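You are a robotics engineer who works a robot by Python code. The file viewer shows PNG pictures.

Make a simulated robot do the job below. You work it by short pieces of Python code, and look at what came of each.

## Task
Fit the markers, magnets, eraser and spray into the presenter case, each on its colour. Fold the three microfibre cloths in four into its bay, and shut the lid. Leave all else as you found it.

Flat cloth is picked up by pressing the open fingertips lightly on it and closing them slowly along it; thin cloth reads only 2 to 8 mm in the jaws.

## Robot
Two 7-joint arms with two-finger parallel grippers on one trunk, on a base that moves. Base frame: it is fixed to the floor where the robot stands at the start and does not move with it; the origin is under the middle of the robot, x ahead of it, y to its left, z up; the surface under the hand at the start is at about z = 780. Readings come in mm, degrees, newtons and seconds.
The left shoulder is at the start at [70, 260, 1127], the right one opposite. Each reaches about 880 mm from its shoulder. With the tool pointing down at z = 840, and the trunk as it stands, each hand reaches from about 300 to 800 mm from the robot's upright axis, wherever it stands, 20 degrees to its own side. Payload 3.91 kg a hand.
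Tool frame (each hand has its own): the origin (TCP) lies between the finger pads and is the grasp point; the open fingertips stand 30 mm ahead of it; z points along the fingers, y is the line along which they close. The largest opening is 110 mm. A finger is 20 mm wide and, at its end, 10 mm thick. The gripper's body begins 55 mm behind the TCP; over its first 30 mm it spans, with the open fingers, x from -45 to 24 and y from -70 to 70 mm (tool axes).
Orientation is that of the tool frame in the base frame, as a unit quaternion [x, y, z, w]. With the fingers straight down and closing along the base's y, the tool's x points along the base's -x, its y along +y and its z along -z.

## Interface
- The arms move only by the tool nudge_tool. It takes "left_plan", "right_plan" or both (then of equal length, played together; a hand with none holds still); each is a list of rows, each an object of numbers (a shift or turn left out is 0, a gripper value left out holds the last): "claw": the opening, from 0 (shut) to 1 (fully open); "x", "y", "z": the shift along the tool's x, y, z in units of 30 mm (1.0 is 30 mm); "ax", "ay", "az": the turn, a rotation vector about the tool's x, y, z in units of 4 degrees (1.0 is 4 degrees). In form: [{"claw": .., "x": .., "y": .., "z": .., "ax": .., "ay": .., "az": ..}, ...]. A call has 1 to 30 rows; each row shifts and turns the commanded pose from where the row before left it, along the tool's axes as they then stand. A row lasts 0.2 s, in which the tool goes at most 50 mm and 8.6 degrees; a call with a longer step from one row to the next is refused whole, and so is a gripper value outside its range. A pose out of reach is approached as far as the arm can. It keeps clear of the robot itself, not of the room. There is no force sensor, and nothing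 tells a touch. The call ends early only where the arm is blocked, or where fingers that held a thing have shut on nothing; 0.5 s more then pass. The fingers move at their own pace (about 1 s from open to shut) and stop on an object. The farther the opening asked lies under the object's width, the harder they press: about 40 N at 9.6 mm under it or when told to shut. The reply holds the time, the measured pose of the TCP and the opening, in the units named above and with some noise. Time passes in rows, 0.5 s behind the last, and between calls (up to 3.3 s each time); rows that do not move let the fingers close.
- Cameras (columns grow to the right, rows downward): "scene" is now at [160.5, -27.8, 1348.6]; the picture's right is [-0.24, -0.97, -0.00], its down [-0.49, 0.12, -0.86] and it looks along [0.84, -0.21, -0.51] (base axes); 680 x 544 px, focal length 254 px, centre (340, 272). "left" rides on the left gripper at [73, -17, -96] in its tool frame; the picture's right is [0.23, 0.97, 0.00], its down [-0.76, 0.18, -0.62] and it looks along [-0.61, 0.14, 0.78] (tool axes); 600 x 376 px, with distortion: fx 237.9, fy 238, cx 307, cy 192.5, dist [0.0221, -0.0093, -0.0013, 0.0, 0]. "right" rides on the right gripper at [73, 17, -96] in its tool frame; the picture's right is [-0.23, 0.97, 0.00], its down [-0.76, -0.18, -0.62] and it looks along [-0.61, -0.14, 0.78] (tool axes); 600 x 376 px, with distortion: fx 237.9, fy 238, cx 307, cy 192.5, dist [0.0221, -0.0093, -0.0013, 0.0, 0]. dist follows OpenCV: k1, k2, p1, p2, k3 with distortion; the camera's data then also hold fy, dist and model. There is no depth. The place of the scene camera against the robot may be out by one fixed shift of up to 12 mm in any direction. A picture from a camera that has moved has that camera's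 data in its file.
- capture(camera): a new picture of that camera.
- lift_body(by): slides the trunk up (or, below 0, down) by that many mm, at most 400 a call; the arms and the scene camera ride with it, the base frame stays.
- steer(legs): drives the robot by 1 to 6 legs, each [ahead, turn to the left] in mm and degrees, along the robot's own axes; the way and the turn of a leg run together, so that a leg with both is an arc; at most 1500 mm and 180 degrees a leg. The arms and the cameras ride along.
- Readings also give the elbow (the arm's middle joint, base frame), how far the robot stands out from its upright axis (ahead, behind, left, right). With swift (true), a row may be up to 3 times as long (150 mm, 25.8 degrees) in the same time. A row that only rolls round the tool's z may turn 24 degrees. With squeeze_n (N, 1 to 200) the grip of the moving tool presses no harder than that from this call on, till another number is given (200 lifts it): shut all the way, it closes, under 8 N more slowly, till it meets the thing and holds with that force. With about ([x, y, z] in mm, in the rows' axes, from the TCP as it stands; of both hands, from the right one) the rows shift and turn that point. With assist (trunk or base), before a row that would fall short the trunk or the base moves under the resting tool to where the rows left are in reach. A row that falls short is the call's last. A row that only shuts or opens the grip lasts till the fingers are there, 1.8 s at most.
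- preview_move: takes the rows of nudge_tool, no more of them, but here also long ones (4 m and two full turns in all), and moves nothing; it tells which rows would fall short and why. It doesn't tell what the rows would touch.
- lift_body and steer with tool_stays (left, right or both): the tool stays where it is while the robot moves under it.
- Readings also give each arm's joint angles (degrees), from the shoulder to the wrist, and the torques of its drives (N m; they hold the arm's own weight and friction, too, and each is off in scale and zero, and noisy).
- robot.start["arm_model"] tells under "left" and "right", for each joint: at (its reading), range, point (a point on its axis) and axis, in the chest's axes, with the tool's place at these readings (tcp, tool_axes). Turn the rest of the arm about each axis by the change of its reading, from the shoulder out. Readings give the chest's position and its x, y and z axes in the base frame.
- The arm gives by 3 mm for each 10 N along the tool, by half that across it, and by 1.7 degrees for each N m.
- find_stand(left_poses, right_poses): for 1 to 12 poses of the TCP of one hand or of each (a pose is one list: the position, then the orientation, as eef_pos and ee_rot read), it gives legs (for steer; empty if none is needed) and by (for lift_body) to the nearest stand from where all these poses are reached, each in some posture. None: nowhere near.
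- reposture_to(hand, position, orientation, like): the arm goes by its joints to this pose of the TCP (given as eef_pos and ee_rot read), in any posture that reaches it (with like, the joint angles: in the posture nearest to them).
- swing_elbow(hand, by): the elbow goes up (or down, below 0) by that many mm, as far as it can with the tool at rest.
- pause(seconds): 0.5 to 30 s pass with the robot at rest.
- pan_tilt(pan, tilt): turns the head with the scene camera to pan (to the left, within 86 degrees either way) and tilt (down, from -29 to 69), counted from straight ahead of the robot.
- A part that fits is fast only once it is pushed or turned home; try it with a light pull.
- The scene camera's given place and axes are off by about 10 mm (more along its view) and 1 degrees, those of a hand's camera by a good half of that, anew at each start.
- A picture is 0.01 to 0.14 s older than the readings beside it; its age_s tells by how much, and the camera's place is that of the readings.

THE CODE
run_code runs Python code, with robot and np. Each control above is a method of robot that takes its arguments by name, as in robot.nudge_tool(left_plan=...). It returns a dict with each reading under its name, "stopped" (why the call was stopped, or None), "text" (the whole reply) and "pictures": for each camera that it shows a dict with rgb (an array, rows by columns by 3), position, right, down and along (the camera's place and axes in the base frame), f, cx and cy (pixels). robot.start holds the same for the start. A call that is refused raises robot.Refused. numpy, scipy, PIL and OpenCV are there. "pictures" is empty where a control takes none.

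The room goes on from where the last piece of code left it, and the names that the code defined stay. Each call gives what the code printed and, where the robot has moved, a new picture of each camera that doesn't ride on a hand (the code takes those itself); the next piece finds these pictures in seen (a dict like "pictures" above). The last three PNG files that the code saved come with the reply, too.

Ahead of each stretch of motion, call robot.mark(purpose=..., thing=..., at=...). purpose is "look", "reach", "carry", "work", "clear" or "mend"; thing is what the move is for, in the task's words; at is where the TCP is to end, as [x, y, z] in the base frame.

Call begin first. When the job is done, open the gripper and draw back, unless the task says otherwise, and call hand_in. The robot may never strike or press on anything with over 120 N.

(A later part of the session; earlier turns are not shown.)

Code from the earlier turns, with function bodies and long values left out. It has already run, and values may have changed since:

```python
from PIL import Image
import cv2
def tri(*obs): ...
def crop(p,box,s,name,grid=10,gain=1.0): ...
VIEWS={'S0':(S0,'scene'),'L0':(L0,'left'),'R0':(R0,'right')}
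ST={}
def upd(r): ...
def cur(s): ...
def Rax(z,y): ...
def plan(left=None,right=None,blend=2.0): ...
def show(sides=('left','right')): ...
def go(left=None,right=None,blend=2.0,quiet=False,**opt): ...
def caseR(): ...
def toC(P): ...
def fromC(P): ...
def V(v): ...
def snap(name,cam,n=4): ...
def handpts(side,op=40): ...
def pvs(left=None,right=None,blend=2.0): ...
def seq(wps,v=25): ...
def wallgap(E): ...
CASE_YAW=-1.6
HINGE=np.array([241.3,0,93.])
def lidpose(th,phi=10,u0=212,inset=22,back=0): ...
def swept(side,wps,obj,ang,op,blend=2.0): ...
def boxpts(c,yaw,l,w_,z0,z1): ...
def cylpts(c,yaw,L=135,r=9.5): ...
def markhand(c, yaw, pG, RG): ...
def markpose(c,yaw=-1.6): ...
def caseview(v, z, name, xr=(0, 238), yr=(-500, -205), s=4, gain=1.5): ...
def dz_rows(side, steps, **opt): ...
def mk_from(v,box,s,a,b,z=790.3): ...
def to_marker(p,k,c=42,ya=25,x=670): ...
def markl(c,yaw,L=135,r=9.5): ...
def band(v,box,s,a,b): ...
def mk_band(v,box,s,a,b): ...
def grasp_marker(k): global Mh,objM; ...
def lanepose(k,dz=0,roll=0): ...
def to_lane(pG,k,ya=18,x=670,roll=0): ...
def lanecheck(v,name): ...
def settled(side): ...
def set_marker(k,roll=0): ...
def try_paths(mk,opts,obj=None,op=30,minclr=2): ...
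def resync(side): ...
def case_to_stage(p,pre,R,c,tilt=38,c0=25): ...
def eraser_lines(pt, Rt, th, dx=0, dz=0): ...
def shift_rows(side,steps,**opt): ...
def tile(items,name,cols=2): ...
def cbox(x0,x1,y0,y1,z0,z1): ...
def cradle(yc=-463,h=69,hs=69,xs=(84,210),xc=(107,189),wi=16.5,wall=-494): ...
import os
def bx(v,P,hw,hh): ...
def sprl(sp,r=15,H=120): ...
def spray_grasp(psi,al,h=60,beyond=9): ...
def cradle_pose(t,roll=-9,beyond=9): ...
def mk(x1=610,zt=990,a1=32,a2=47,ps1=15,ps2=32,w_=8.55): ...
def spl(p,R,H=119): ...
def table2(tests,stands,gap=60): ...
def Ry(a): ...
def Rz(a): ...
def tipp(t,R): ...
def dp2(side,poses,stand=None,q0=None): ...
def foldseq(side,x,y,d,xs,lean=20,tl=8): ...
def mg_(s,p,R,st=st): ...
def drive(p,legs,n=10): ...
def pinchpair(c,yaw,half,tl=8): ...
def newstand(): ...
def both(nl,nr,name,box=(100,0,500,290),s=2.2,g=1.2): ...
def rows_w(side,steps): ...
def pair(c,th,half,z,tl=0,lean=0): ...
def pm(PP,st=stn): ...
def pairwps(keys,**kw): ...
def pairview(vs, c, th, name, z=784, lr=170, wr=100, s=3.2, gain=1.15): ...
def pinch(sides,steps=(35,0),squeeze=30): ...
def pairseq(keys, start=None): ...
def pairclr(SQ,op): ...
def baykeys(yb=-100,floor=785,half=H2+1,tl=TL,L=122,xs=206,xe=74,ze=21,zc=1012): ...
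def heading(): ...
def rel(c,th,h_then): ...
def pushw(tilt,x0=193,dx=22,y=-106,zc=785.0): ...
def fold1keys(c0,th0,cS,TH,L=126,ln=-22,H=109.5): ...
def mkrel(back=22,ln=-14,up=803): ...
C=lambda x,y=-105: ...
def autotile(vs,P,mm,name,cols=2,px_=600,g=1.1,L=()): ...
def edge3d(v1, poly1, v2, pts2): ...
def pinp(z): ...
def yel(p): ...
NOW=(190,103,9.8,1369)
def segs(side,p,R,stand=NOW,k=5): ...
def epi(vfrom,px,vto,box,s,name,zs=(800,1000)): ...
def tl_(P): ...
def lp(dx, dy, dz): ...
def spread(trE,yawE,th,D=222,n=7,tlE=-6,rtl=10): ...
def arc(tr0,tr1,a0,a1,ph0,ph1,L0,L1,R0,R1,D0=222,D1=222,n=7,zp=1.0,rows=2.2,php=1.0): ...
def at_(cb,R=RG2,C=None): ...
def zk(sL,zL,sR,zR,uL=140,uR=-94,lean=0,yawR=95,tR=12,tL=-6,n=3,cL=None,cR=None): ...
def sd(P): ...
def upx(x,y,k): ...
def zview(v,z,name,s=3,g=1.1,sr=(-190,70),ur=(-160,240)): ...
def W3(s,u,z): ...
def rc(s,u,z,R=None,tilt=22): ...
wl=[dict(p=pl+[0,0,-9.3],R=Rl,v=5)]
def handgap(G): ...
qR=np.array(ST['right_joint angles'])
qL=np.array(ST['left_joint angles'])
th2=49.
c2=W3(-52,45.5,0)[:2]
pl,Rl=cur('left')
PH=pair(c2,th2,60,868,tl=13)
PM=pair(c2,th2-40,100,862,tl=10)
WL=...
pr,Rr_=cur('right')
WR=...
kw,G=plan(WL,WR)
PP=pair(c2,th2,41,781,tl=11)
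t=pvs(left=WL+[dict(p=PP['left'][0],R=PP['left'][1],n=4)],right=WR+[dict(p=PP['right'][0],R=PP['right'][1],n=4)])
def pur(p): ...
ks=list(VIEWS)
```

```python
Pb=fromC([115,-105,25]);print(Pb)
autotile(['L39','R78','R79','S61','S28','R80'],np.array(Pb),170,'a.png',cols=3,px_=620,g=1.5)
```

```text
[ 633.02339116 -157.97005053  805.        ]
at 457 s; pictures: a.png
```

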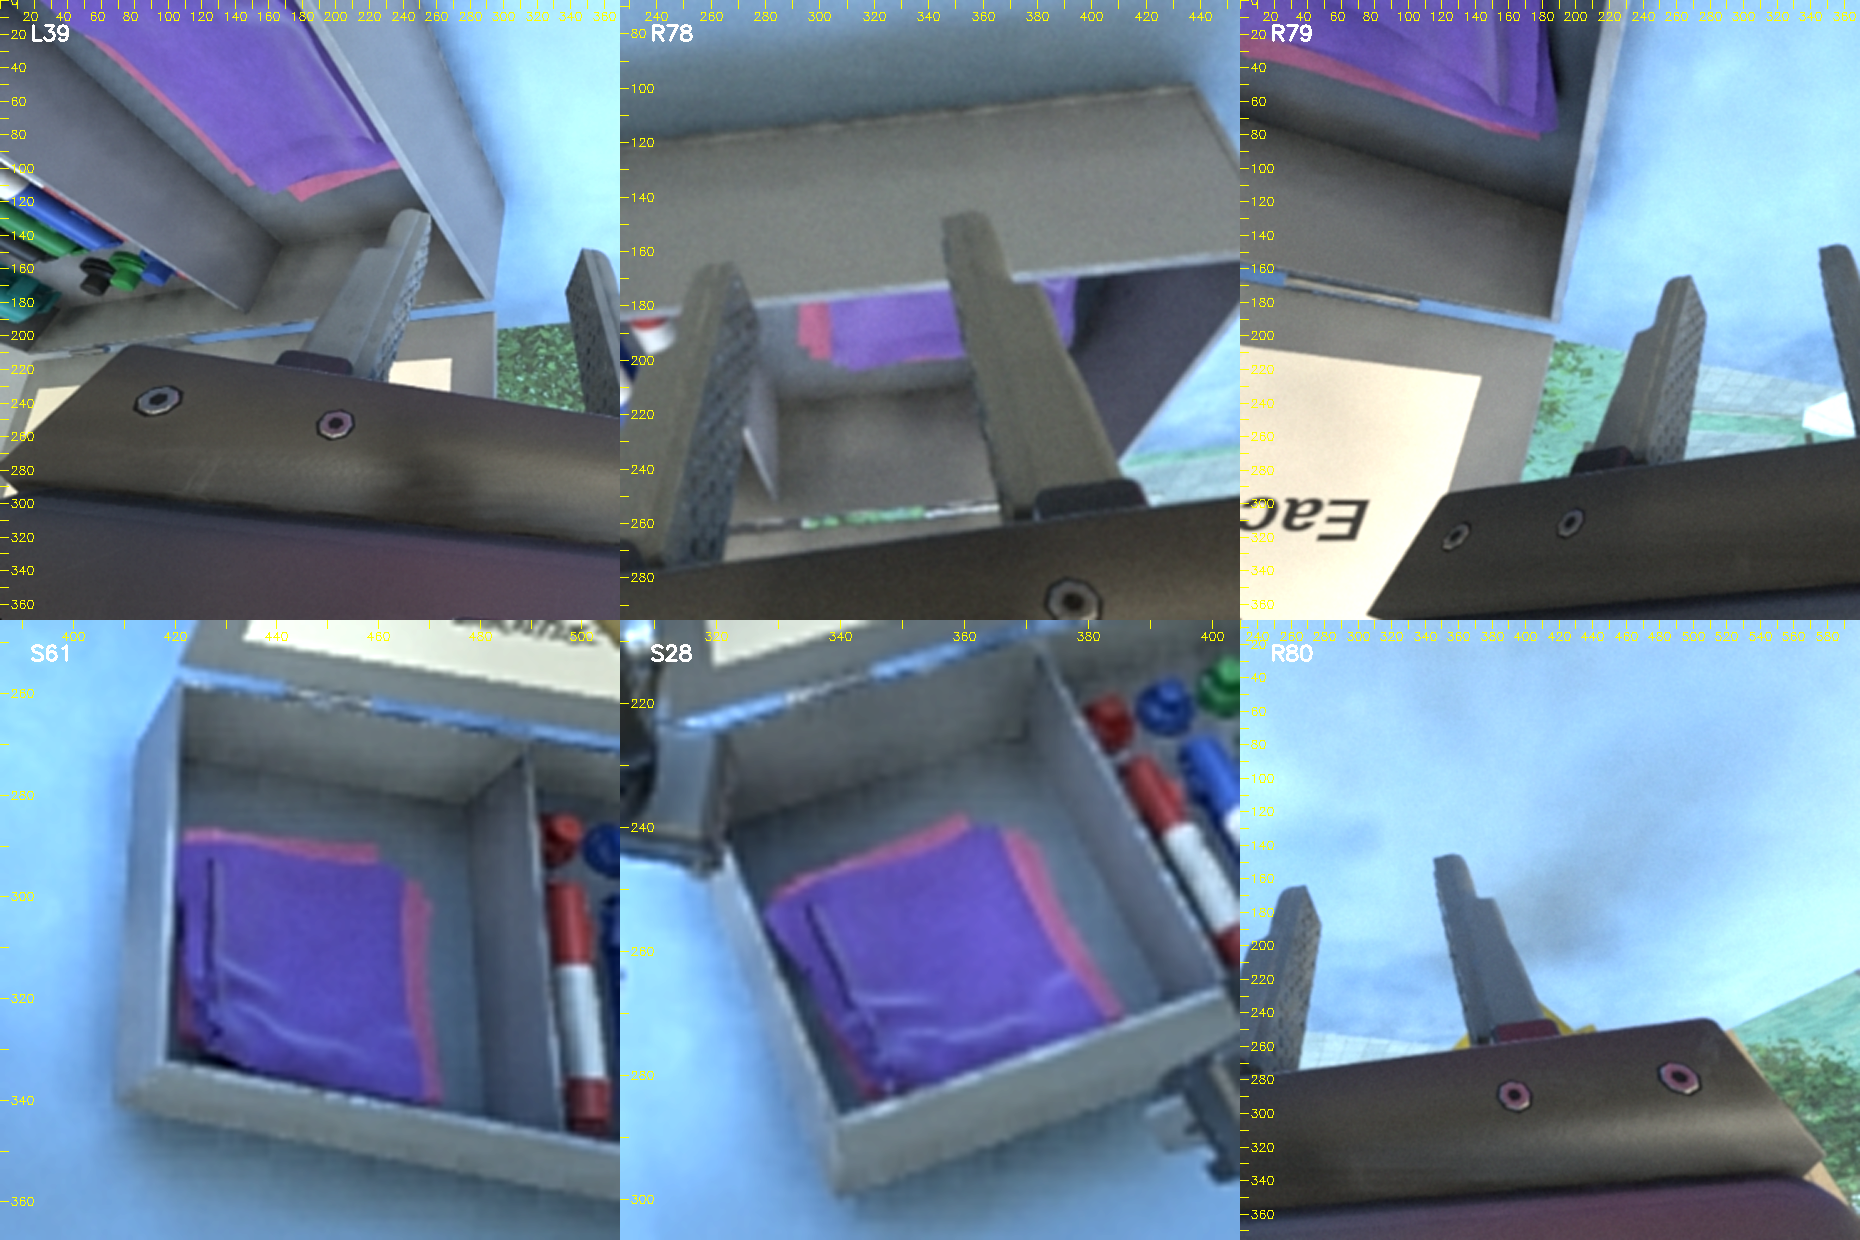

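```python
C=lambda x,y=-105:fromC([x,y,0])[:2];k=dict(th=CASE_YAW,half=42,tl=11)
up=8
BK=[(105,1022,-22),(172,950+up,-33),(222,936+up,-38),(234,934+up,-40),(234,906+up,-40),(172,904+up,-34),(125,878+up,-26),(80,834+up,-16),(66,820+up,-13),(50,828+up,-10),(47,912,-9)]
keys=[dict(c=C(x),z=z,lean=l,**k) for x,z,l in BK];SQ=pairseq(keys);print(pairclr(SQ,3))
for st_ in [(191,103,h,z) for h in(-10,-22,-34) for z in(1369,1424)]+[(140,100,-22,1369),(140,100,-22,1424),(122,110,-21.7,1424),(230,60,-20,1424),(191,40,-15,1424)]:
    print(st_,[(lambda r:(round(r[0]),r[1] if r[0]<0 else ''))(dp2(s,SQ[s],st_)) for s in('left','right')])
```

```text
{'left': [23.2, 28.8], 'right': [23.2, 28.8]}
(191, 103, -10, 1369) [(8, ''), (17, '')]
(191, 103, -10, 1424) [(10, ''), (23, '')]
(191, 103, -22, 1369) [(13, ''), (28, '')]
(191, 103, -22, 1424) [(14, ''), (33, '')]
(191, 103, -34, 1369) [(16, ''), (33, '')]
(191, 103, -34, 1424) [(17, ''), (32, '')]
(140, 100, -22, 1369) [(18, ''), (34, '')]
(140, 100, -22, 1424) [(19, ''), (35, '')]
(122, 110, -21.7, 1424) [(19, ''), (36, '')]
(230, 60, -20, 1424) [(11, ''), (23, '')]
(191, 40, -15, 1424) [(14, ''), (26, '')]
at 457 s; pictures: none, as the robot has not moved
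```

```python
def tabpose(th,dl,sg=1,phi=0,ug=253,y=-249,deep=6,back=0):
    # dl: angle of the fingers out of the lid's plane; phi: swing of the fingers within it (+: pointing to the right)
    a=np.radians(th);u=np.array([-np.cos(a),0,np.sin(a)]);n=np.array([np.sin(a),0,np.cos(a)])
    b=np.radians(th-dl);u2=np.array([-np.cos(b),0,np.sin(b)]);n2=np.array([np.sin(b),0,np.cos(b)])
    z=-u2*np.cos(np.radians(phi))-np.array([0,1.,0])*np.sin(np.radians(phi))
    tip=HINGE+ug*u+2*n+[0,y,0]+deep*z
    return fromC(tip-(30+back)*z),caseR()*Rax(z,sg*n2)
import itertools
res=[]
for st_ in [(191,103,-28,1369),(191,103,-28,1424),(225,40,-25,1424),(250,40,-15,1424),(280,40,-10,1424)]:
    for s,sg,phi in (('right',-1,0),('right',1,0),('right',-1,-25),('right',-1,20),('left',1,35),('left',1,20),('left',-1,35)):
        P=[tabpose(t,-28+58*t/105,sg,phi) for t in np.linspace(105,0,22)]
        m,Q,E=dp2(s,P,st_);res.append((st_,s,sg,phi,round(m),Q if m<0 else ''))
    m,Q,E=dp2('left',[lidpose(t) for t in np.linspace(105,5,26)],st_)
    print(st_,[r[1:] for r in res[-7:]],'edge',round(m),Q if m<0 else '','bay',[round(dp2(s,SQ[s],st_)[0]) for s in('left','right')])
```

```text
(191, 103, -28, 1369) [('right', -1, 0, 12, ''), ('right', 1, 0, -1, 16), ('right', -1, -25, 3, ''), ('right', -1, 20, -1, 15), ('left', 1, 35, 0, ''), ('left', 1, 20, -1, 18), ('left', -1, 35, 0, '')] edge 28  bay [16, 33]
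(191, 103, -28, 1424) [('right', -1, 0, 10, ''), ('right', 1, 0, -1, 14), ('right', -1, -25, -1, 0), ('right', -1, 20, -1, 14), ('left', 1, 35, -1, 20), ('left', 1, 20, -1, 18), ('left', -1, 35, -1, 20)] edge 37  bay [17, 35]
(225, 40, -25, 1424) [('right', -1, 0, -1, 13), ('right', 1, 0, -1, 13), ('right', -1, -25, 22, ''), ('right', -1, 20, -1, 12), ('left', 1, 35, 2, ''), ('left', 1, 20, -1, 19), ('left', -1, 35, 2, '')] edge 31  bay [14, 28]
(250, 40, -15, 1424) [('right', -1, 0, -1, 12), ('right', 1, 0, -1, 12), ('right', -1, -25, 11, ''), ('right', -1, 20, -1, 10), ('left', 1, 35, -1, 20), ('left', 1, 20, -1, 0), ('left', -1, 35, -1, 20)] edge 34  bay [7, 15]
(280, 40, -10, 1424) [('right', -1, 0, -1, 8), ('right', 1, 0, -1, 8), ('right', -1, -25, 5, ''), ('right', -1, 20, -1, 8), ('left', 1, 35, -1, 18), ('left', 1, 20, -1, 0), ('left', -1, 35, -1, 18)] edge 34  bay [6, 6]
at 457 s; pictures: none, as the robot has not moved
```

```python
resync('left');resync('right')
th2=50.;cp=W3(-57,49,0)[:2]
W=pairwps([dict(c=cp,th=th2,half=42,z=806,tl=11,v=26),dict(c=cp,th=th2,half=41,z=780.9,tl=11,v=10)])
t=pvs(**W);print(t)
kw,G=plan(W['left'],W['right']);print(handgap(G))
if 'every row' in t:
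    robot.mark(purpose='reach',thing='yellow microfibre cloth',at=W['left'][-1]['p'].round().tolist())
    go(**W)
    snap('L82','left',1);snap('R116','right',1)
    pinch(['left','right'],steps=(33,0))
    snap('L83','left',2);snap('R117','right',2)
    tile([(v,(120,0,500,260),2.3,1.1) for v in('L82','R116','L83','R117')],'a.png');os.remove('_t.png')
```

```text
8 every row is in reach
[68, 58, 44, 33, 28, 27, 26, 26]
left rows 8 miss [-0.6, 0.0, 2.8] 0.39
right rows 8 miss [0.7, 1.5, 3.3] 0.23
left p [623.0, 292.9, 813.1] z [0.152, -0.123, -0.981] y [0.645, 0.764, 0.004] open 65.8 
   q [55.3, 21.2, -96.4, 84.9, -53.7, -31.4, 92.4] el [488.0, 529.0, 1159.0] 
   tq [16.04, -0.38, 5.08, 3.16, 0.15, 0.2, -0.02]
right p [695.9, 234.3, 813.6] z [-0.148, 0.122, -0.981] y [-0.645, -0.764, 0.002] open 65.8 
   q [64.8, -20.1, -133.5, 26.8, -47.5, 26.7, 23.7] el [579.0, 60.0, 1202.0] 
   tq [21.21, -6.27, 1.13, -1.87, 0.13, -0.04, 0.06]
t 458.9 base [192.2, 101.8, 9.7] chest [188.7, 102.4, 1369.2] stopped None
pinch {'left': (3.6, [623.3, 293.1, 813.1]), 'right': (7.0, [695.4, 234.7, 813.6])} None 6.8
at 466 s; pictures: scene, a.png
```

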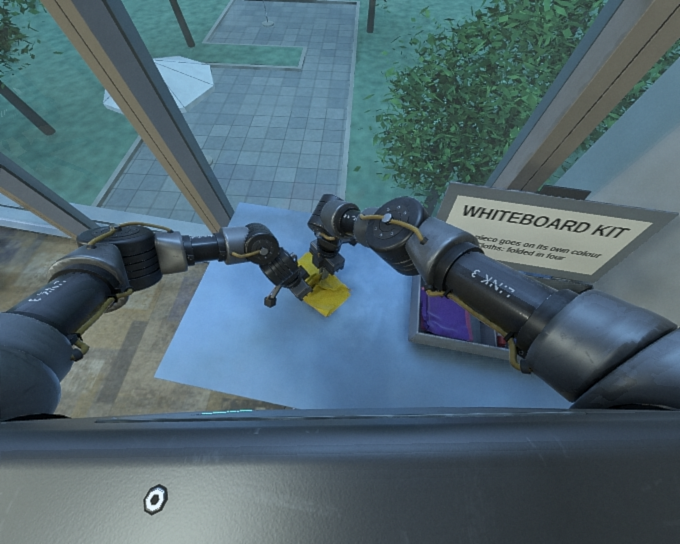

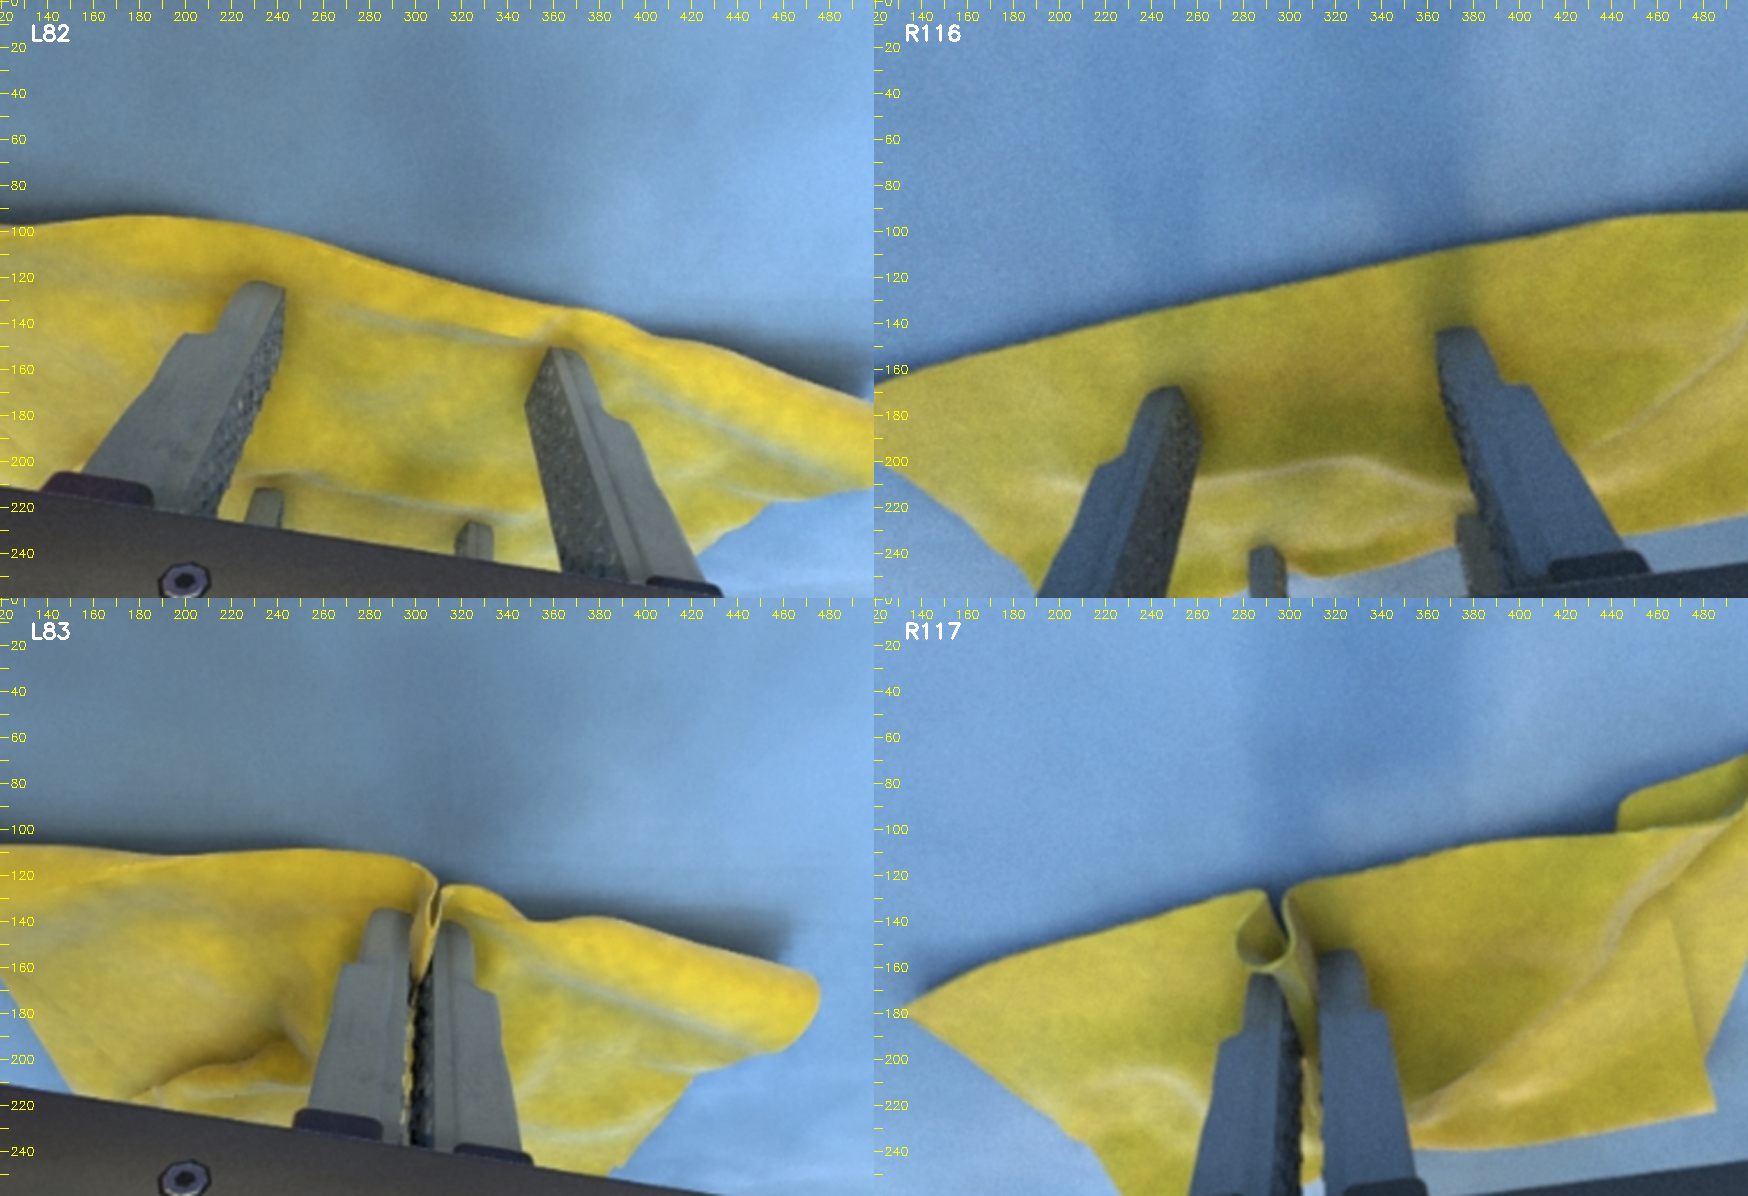

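```python
for s in('left','right'):
    ST[s+'_eef_pos']=W[s][-1]['p'].tolist();ST[s+'_ee_rot']=W[s][-1]['R'].as_quat().tolist()
robot.mark(purpose='carry',thing='yellow microfibre cloth',at=pair(C(66),CASE_YAW,42,828,11,-13)['left'][0].round().tolist())
go(**pairwps([dict(c=cp,th=th2,half=41,z=785.5,tl=11,n=2)]),quiet=True,blend=1.0)
print(ST['left_opening'],ST['right_opening'])
if max(ST['left_opening'],ST['right_opening'])<5.2:
    cU,thU=rel(C(100),CASE_YAW,-28);print(cU,thU)
    W=pairwps([dict(c=cp,th=th2,half=41.5,z=880,tl=11,v=24),dict(c=cp*.7+cU*.3,th=th2-4,half=42,z=950,tl=11,lean=-8,v=30),dict(c=cU,th=thU,half=42,z=1030,tl=11,lean=-20,v=32)])
    t=pvs(**W);print(t)
    if 'every row' in t:
        go(**W)
        snap('L84','left',2);snap('R118','right',2);snap('S62','scene',2)
        tile([(v,(170,0,430,260),3.4,1.1) for v in('L84','R118')],'a.png');os.remove('_t.png')
```

```text
left rows 3 miss [0.1, 0.5, 0.6] 0.51
right rows 3 miss [0.2, 1.4, -0.3] 0.48
3.6 4.1
[688.08781623 160.19891341] 36.350230677518326
13 every row is in reach
left rows 13 miss [1.3, -0.8, -1.3] 0.29
right rows 13 miss [-0.9, 0.5, 0.2] 0.62
left p [653.0, 191.9, 1056.4] z [0.379, 0.046, -0.924] y [0.759, 0.556, 0.339] open 3.6 
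   q [98.8, -4.0, -114.7, 109.8, -71.0, -21.1, 137.8] el [591.0, 382.0, 1413.0] 
   tq [20.62, 0.58, 5.61, -0.07, -0.51, -0.15, -0.06]
right p [707.4, 116.3, 1057.9] z [0.156, 0.347, -0.925] y [-0.752, -0.565, -0.339] open 4.1 
   q [91.1, 23.7, -105.6, 109.5, -55.3, -14.5, 53.1] el [679.0, -202.0, 1367.0] 
   tq [25.95, 0.02, 7.25, -0.04, 0.3, -0.34, 0.05]
t 470.2 base [192.2, 101.8, 9.8] chest [190.6, 102.8, 1368.6] stopped None
at 471 s; pictures: scene, a.png
```

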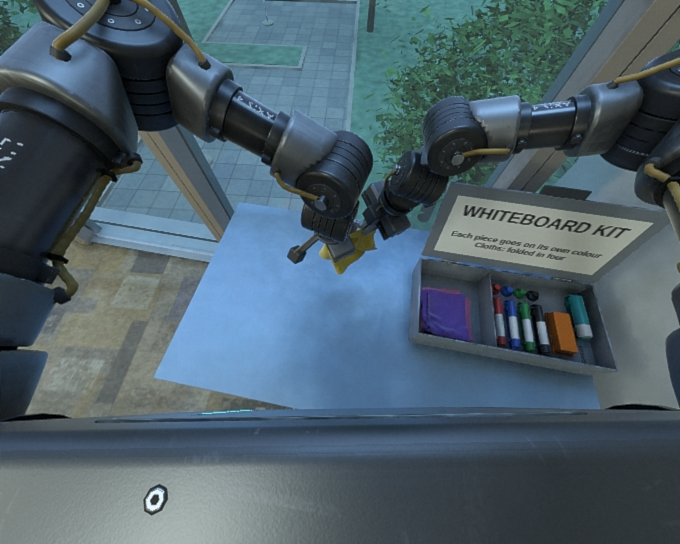

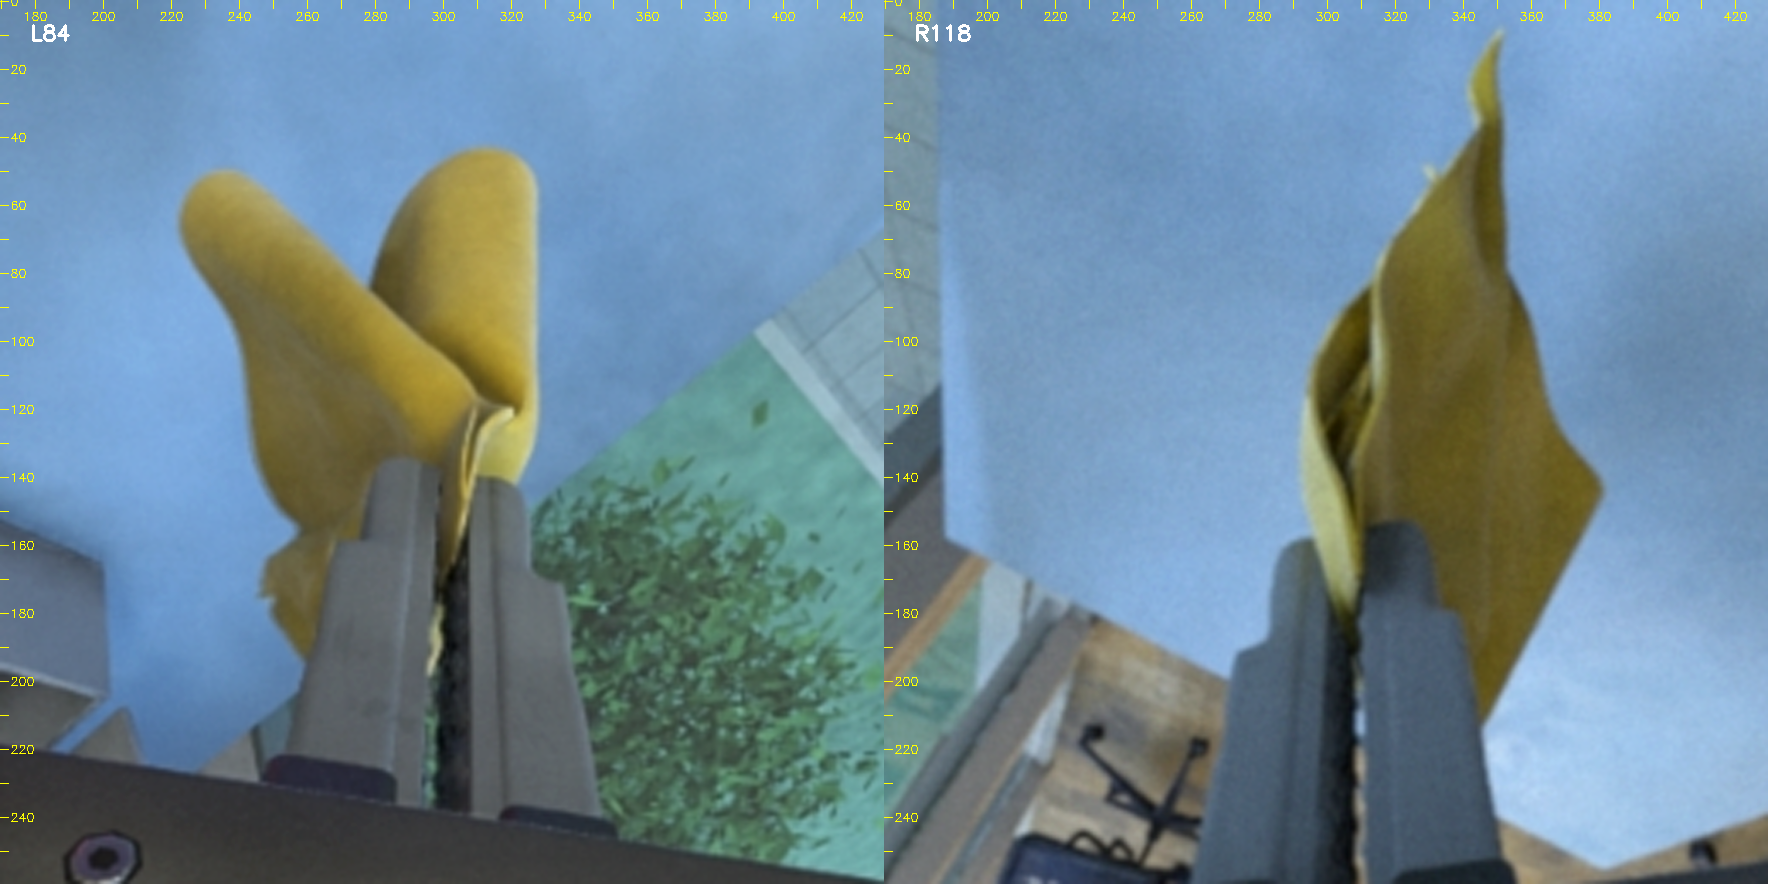

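```python
robot.mark(purpose='carry',thing='yellow microfibre cloth',at=pair(C(66),CASE_YAW,42,828,11,-13)['left'][0].round().tolist())
r=upd(robot.steer(legs=[[0,round(-28-heading(),1)]]));print(r['stopped']);newstand();show()
AX=np.array(ST['chest position'][:2]);
```

```text
None
stand (191.2, 102.7, np.float64(-27.782291196461994))
left p [611.1, -109.6, 1057.0] z [0.332, -0.194, -0.923] y [0.939, -0.023, 0.342] open 3.6 
   q [98.9, -4.1, -114.7, 109.9, -71.2, -21.2, 138.1] el [678.0, 78.0, 1414.0] 
   tq [20.2, 0.78, 6.11, 0.13, -0.46, -0.08, 0.0]
right p [607.7, -202.8, 1058.0] z [0.343, 0.18, -0.922] y [-0.938, 0.018, -0.345] open 3.9 
   q [90.9, 23.8, -105.5, 109.9, -55.1, -15.1, 53.3] el [390.0, -438.0, 1366.0] 
   tq [25.56, 0.35, 7.5, -0.67, 0.31, -0.32, 0.16]
t 473.6 base [189.2, 103.9, -27.9] chest [191.2, 102.7, 1368.6] stopped None
at 474 s; pictures: scene
```

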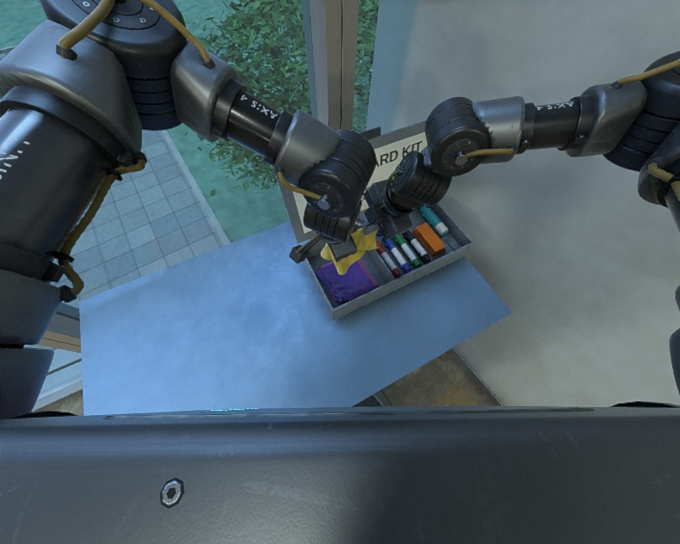

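```python
snap('L85','left',2);snap('R119','right',2);snap('S63','scene',4)
Image.fromarray(cv2.resize(np.vstack([V('L85')['rgb'][:260],V('R119')['rgb'][:260]]),None,fx=3,fy=3,interpolation=cv2.INTER_CUBIC)).save('a.png')
crop(V('S63'),(270,170,420,320),8,'b.png',gain=1.4,grid=10)
```

```text
at 474 s; pictures: a.png, b.png
```

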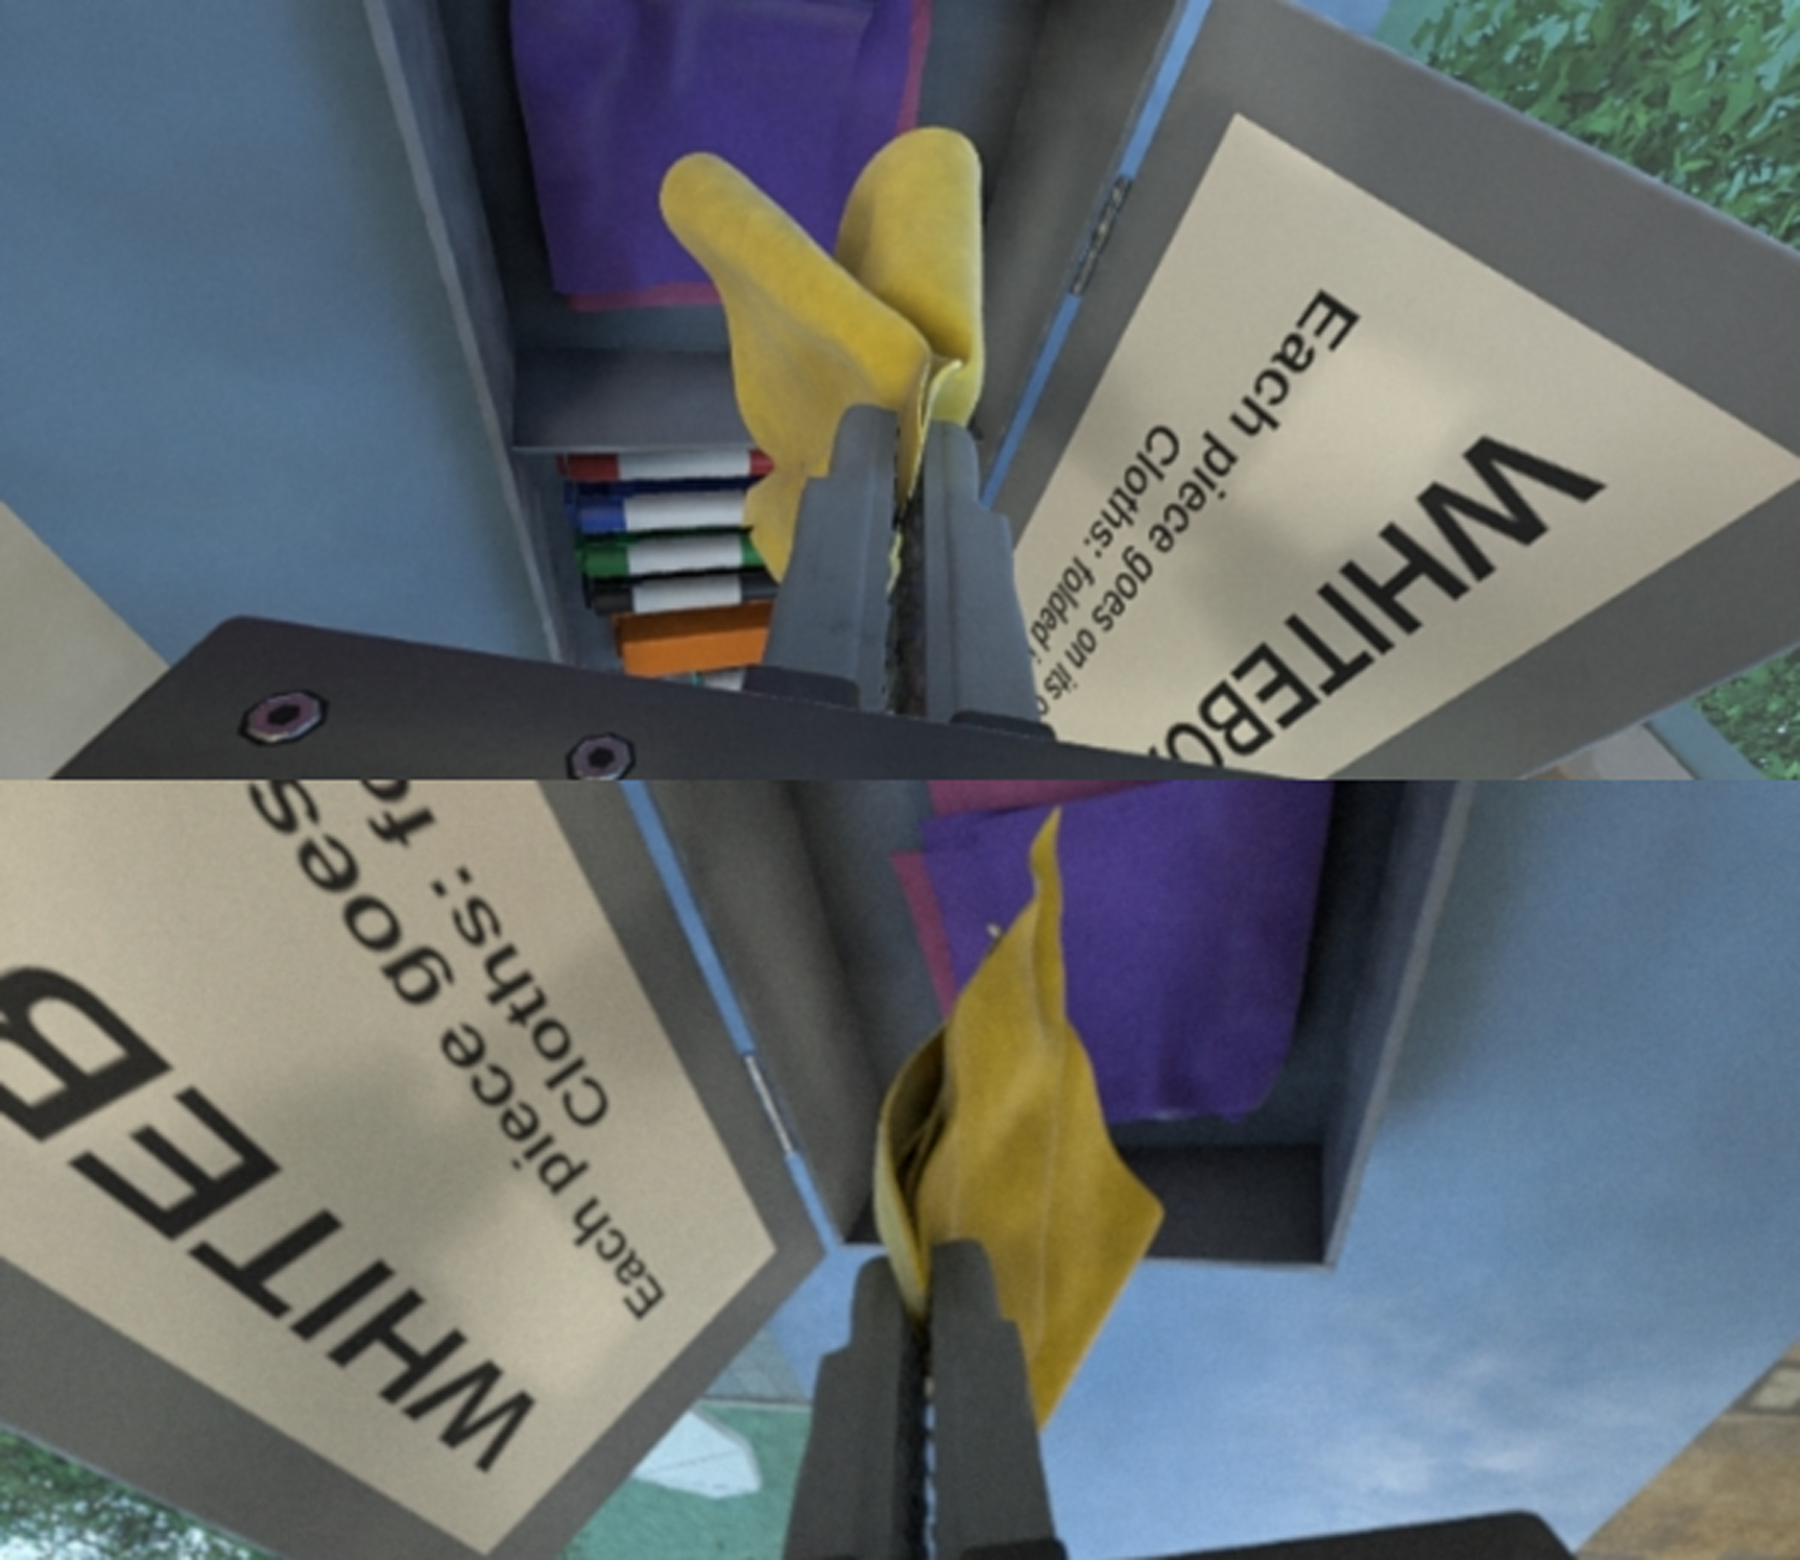

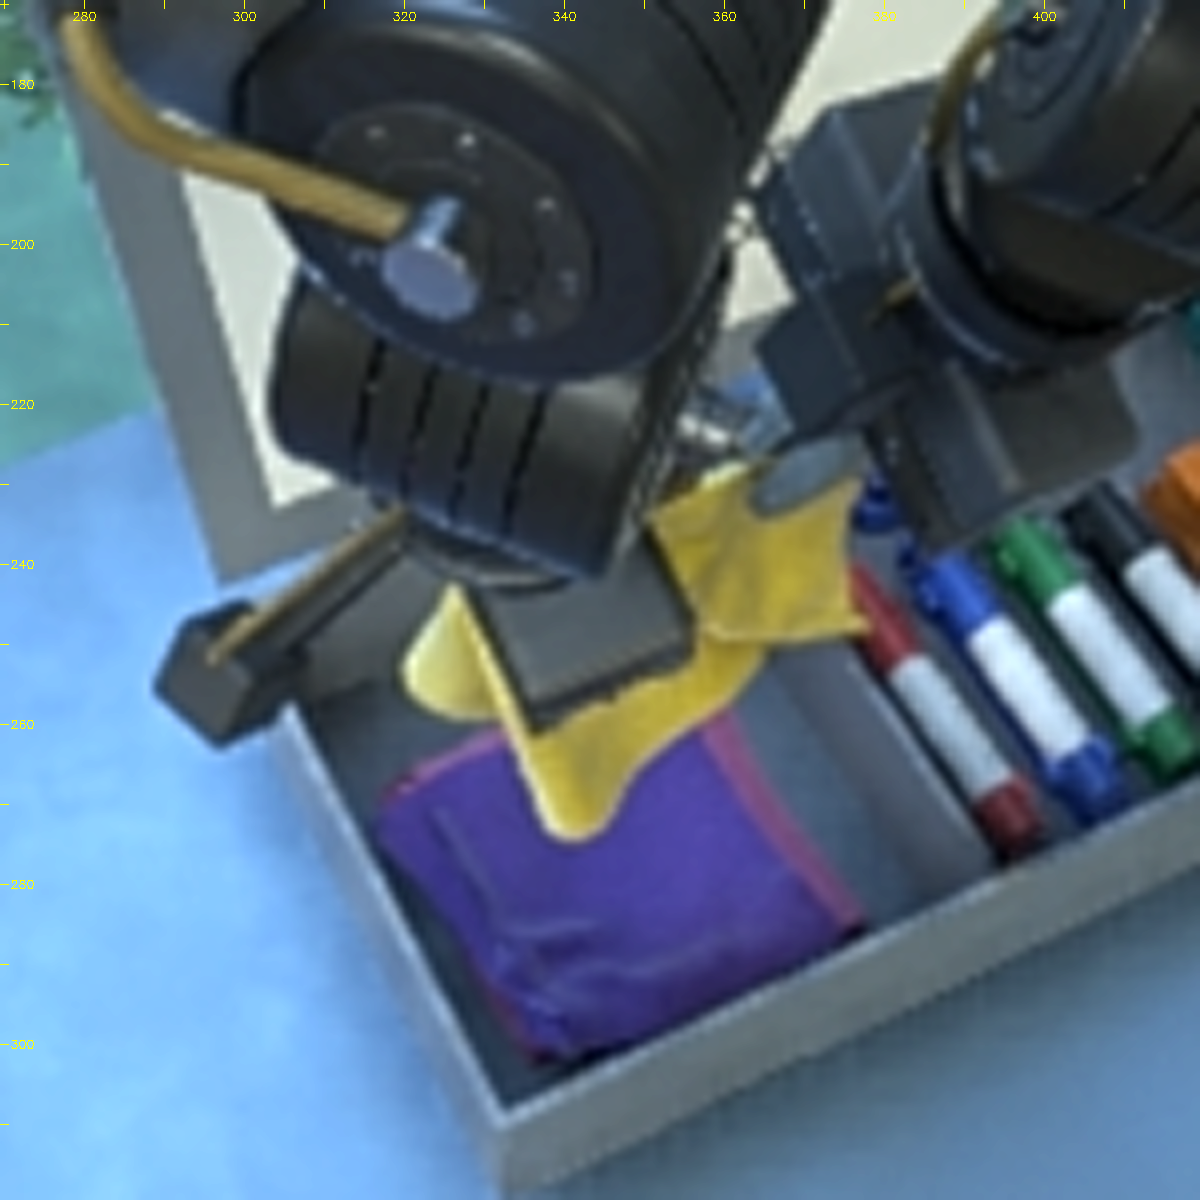

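```python
S=V('S63');Ll=V('L85');Rr=V('R119');resync('left');resync('right')
for s in('left','right'): p,R=cur(s);print(s,toC(p+R.apply([0,0,30])).round())
for n,o in dict(near=[(Ll,231,53),(S,341,274)],near3=[(Ll,228,56),(Rr,387,144)],far=[(Ll,310,43),(S,323,258)],Bc=[(Rr,353,9),(S,378,248)],Bc2=[(Rr,353,9),(Ll,247,175)],Tq=[(Rr,331,49),(S,365,252)],pnl=[(Rr,412,112),(S,338,301)],pnr=[(Ll,185,97),(S,373,287)],pfr=[(Rr,307,15),(V('S61'),465,296)]).items():
    X,e=tri(*o);print(n,(toC(X)+[0,0,780]).round(),e)
rim=[np.array([fromC(q) for q in([0,0,90],[238,0,90],[238,-500,90],[0,-500,90],[0,0,90])]),np.array([fromC([6,-212,81]),fromC([232,-212,81])]),np.array([fromC(q) for q in([6,-6,5.8],[232,-6,5.8],[232,-209,5.8],[6,-209,5.8],[6,-6,5.8])])]
def dens(L): return np.concatenate([np.linspace(a,b,14) for a,b in zip(L[:-1],L[1:])])
def vis(v,L):
    p=V(v);d=dens(L);dep=(d-np.array(p['position']))@np.array(p['along']);return d[dep>.55*np.linalg.norm(d-np.array(p['position']),axis=1)]
tile([(v,(100,0,440,260),2.7,1.4,[l for l in [vis(v,L) for L in rim] if len(l)>1]) for v in('L85','R119')],'a.png');os.remove('_t.png')
```

```text
left [102. -64. 249.]
right [ 101. -145.  250.]
near [ 78. -69. 896.] [0.7, 0.7]
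near3 [ 69. -64. 911.] [3.8, 3.8]
far [141. -44. 912.] [1.4, 1.4]
Bc [  90. -195.  926.] [0.2, 0.2]
Bc2 [  91. -195.  927.] [0.9, 0.9]
Tq [ 113. -164.  902.] [4.3, 4.3]
pnl [ 40. -39. 812.] [2.9, 2.9]
pnr [  28. -158.  820.] [2.0, 2.0]
pfr [ 172. -164.  795.] [2.6, 2.6]
at 474 s; pictures: a.png
```

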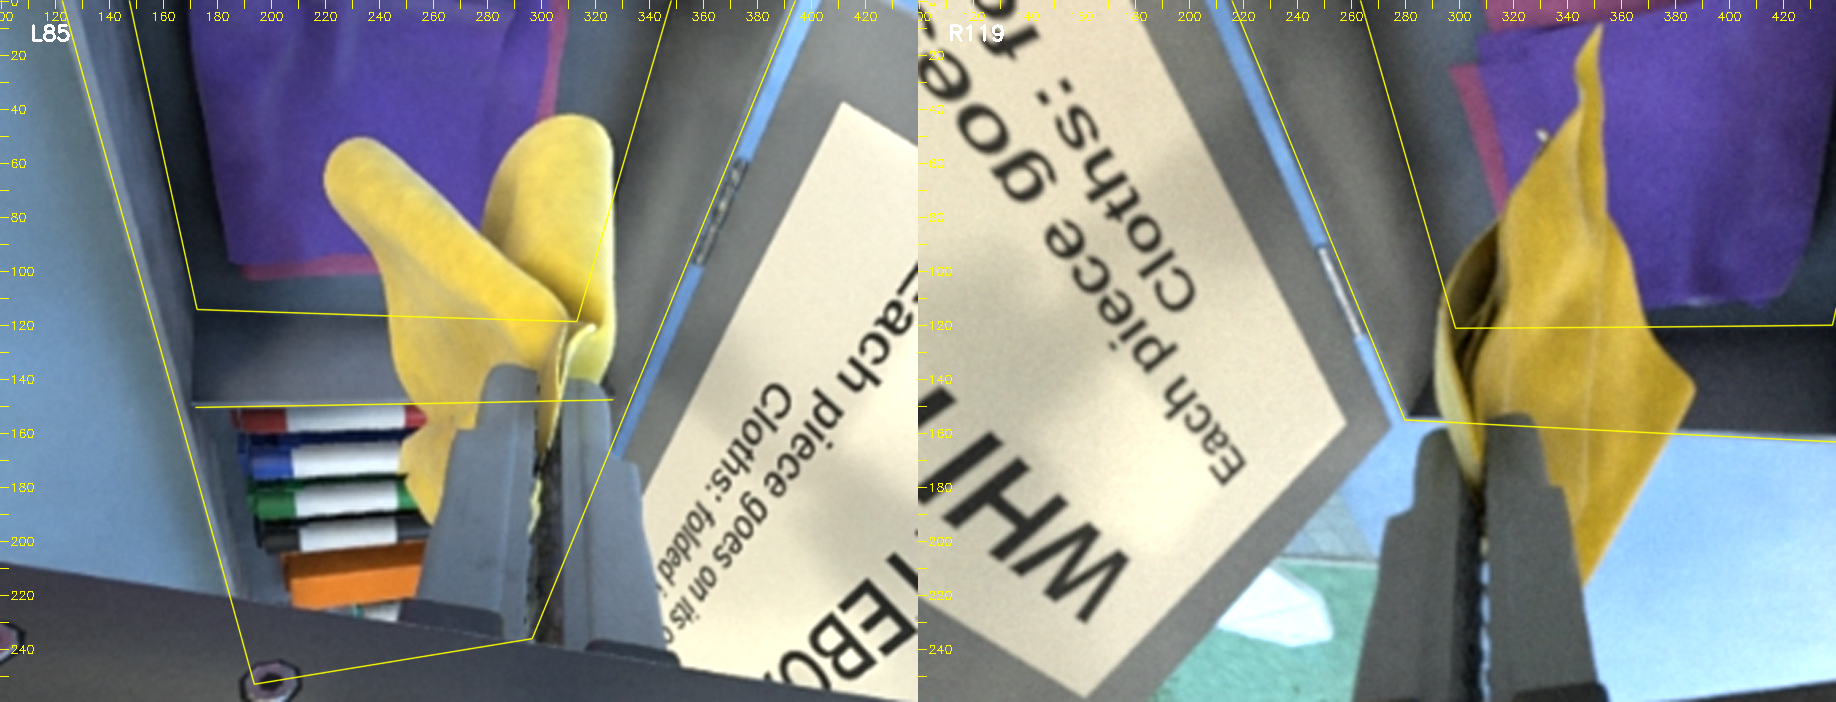

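```python
resync('left');resync('right')
C=lambda x,y=-97:fromC([x,y,0])[:2];k=dict(th=CASE_YAW,half=42,tl=11)
KA=[dict(c=C(x),z=z,lean=l,v=v,**k) for x,z,l,v in[(150,962,-30,28),(182,944,-35,20),(222,938,-38,18)]]
KB=[dict(c=C(x),z=z,lean=l,v=v,**k) for x,z,l,v in[(233,933,-40,12),(233,908,-40,14),(185,904,-35,18),(145,881,-27,18),(108,843,-17,18),(92,828,-13,12)]]
KR=[dict(c=C(x),z=z,lean=l,v=v,**k) for x,z,l,v in[(76,839,-10,12),(74,912,-9,26)]]
print(pairclr(pairseq(KA+KB),4),pairclr(pairseq(KB[-1:]+KR),24))
W=pairwps(KA);t=pvs(**W);print(t);print(pvs(**pairwps(KA+KB)))
if 'every row' in t:
    go(**W)
    snap('L86','left',2);snap('R120','right',2);snap('S64','scene',3)
    Image.fromarray(cv2.resize(np.clip(np.vstack([V('L86')['rgb'][:260],V('R120')['rgb'][:260]])*1.3,0,255).astype(np.uint8),None,fx=3,fy=3,interpolation=cv2.INTER_CUBIC)).save('a.png')
```

```text
{'left': [21.8, 19.9], 'right': [21.8, 19.9]} {'left': [109.6, 19.9], 'right': [109.6, 19.9]}
9 every row is in reach
21 every row is in reach
left rows 9 miss [-0.3, 0.5, -0.5] 0.3
right rows 9 miss [-0.0, 1.8, -0.6] 0.27
left p [723.1, -104.2, 960.7] z [0.601, -0.211, -0.771] y [0.785, -0.021, 0.619] open 3.6 
   q [85.4, -1.8, -125.8, 91.2, -64.3, -43.8, 119.5] el [688.0, 93.0, 1321.0] 
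   tq [21.57, -0.45, 4.82, 0.83, -0.92, -0.41, 0.03]
right p [720.7, -198.4, 960.6] z [0.606, 0.176, -0.776] y [-0.79, 0.022, -0.612] open 3.9 
   q [74.9, 17.5, -107.8, 85.2, -27.1, -24.4, 24.3] el [405.0, -401.0, 1264.0] 
   tq [28.0, 2.12, 7.65, -0.26, 1.0, -0.62, 0.06]
t 476.5 base [189.2, 103.9, -27.9] chest [191.1, 102.6, 1369.2] stopped None
at 477 s; pictures: scene, a.png
```

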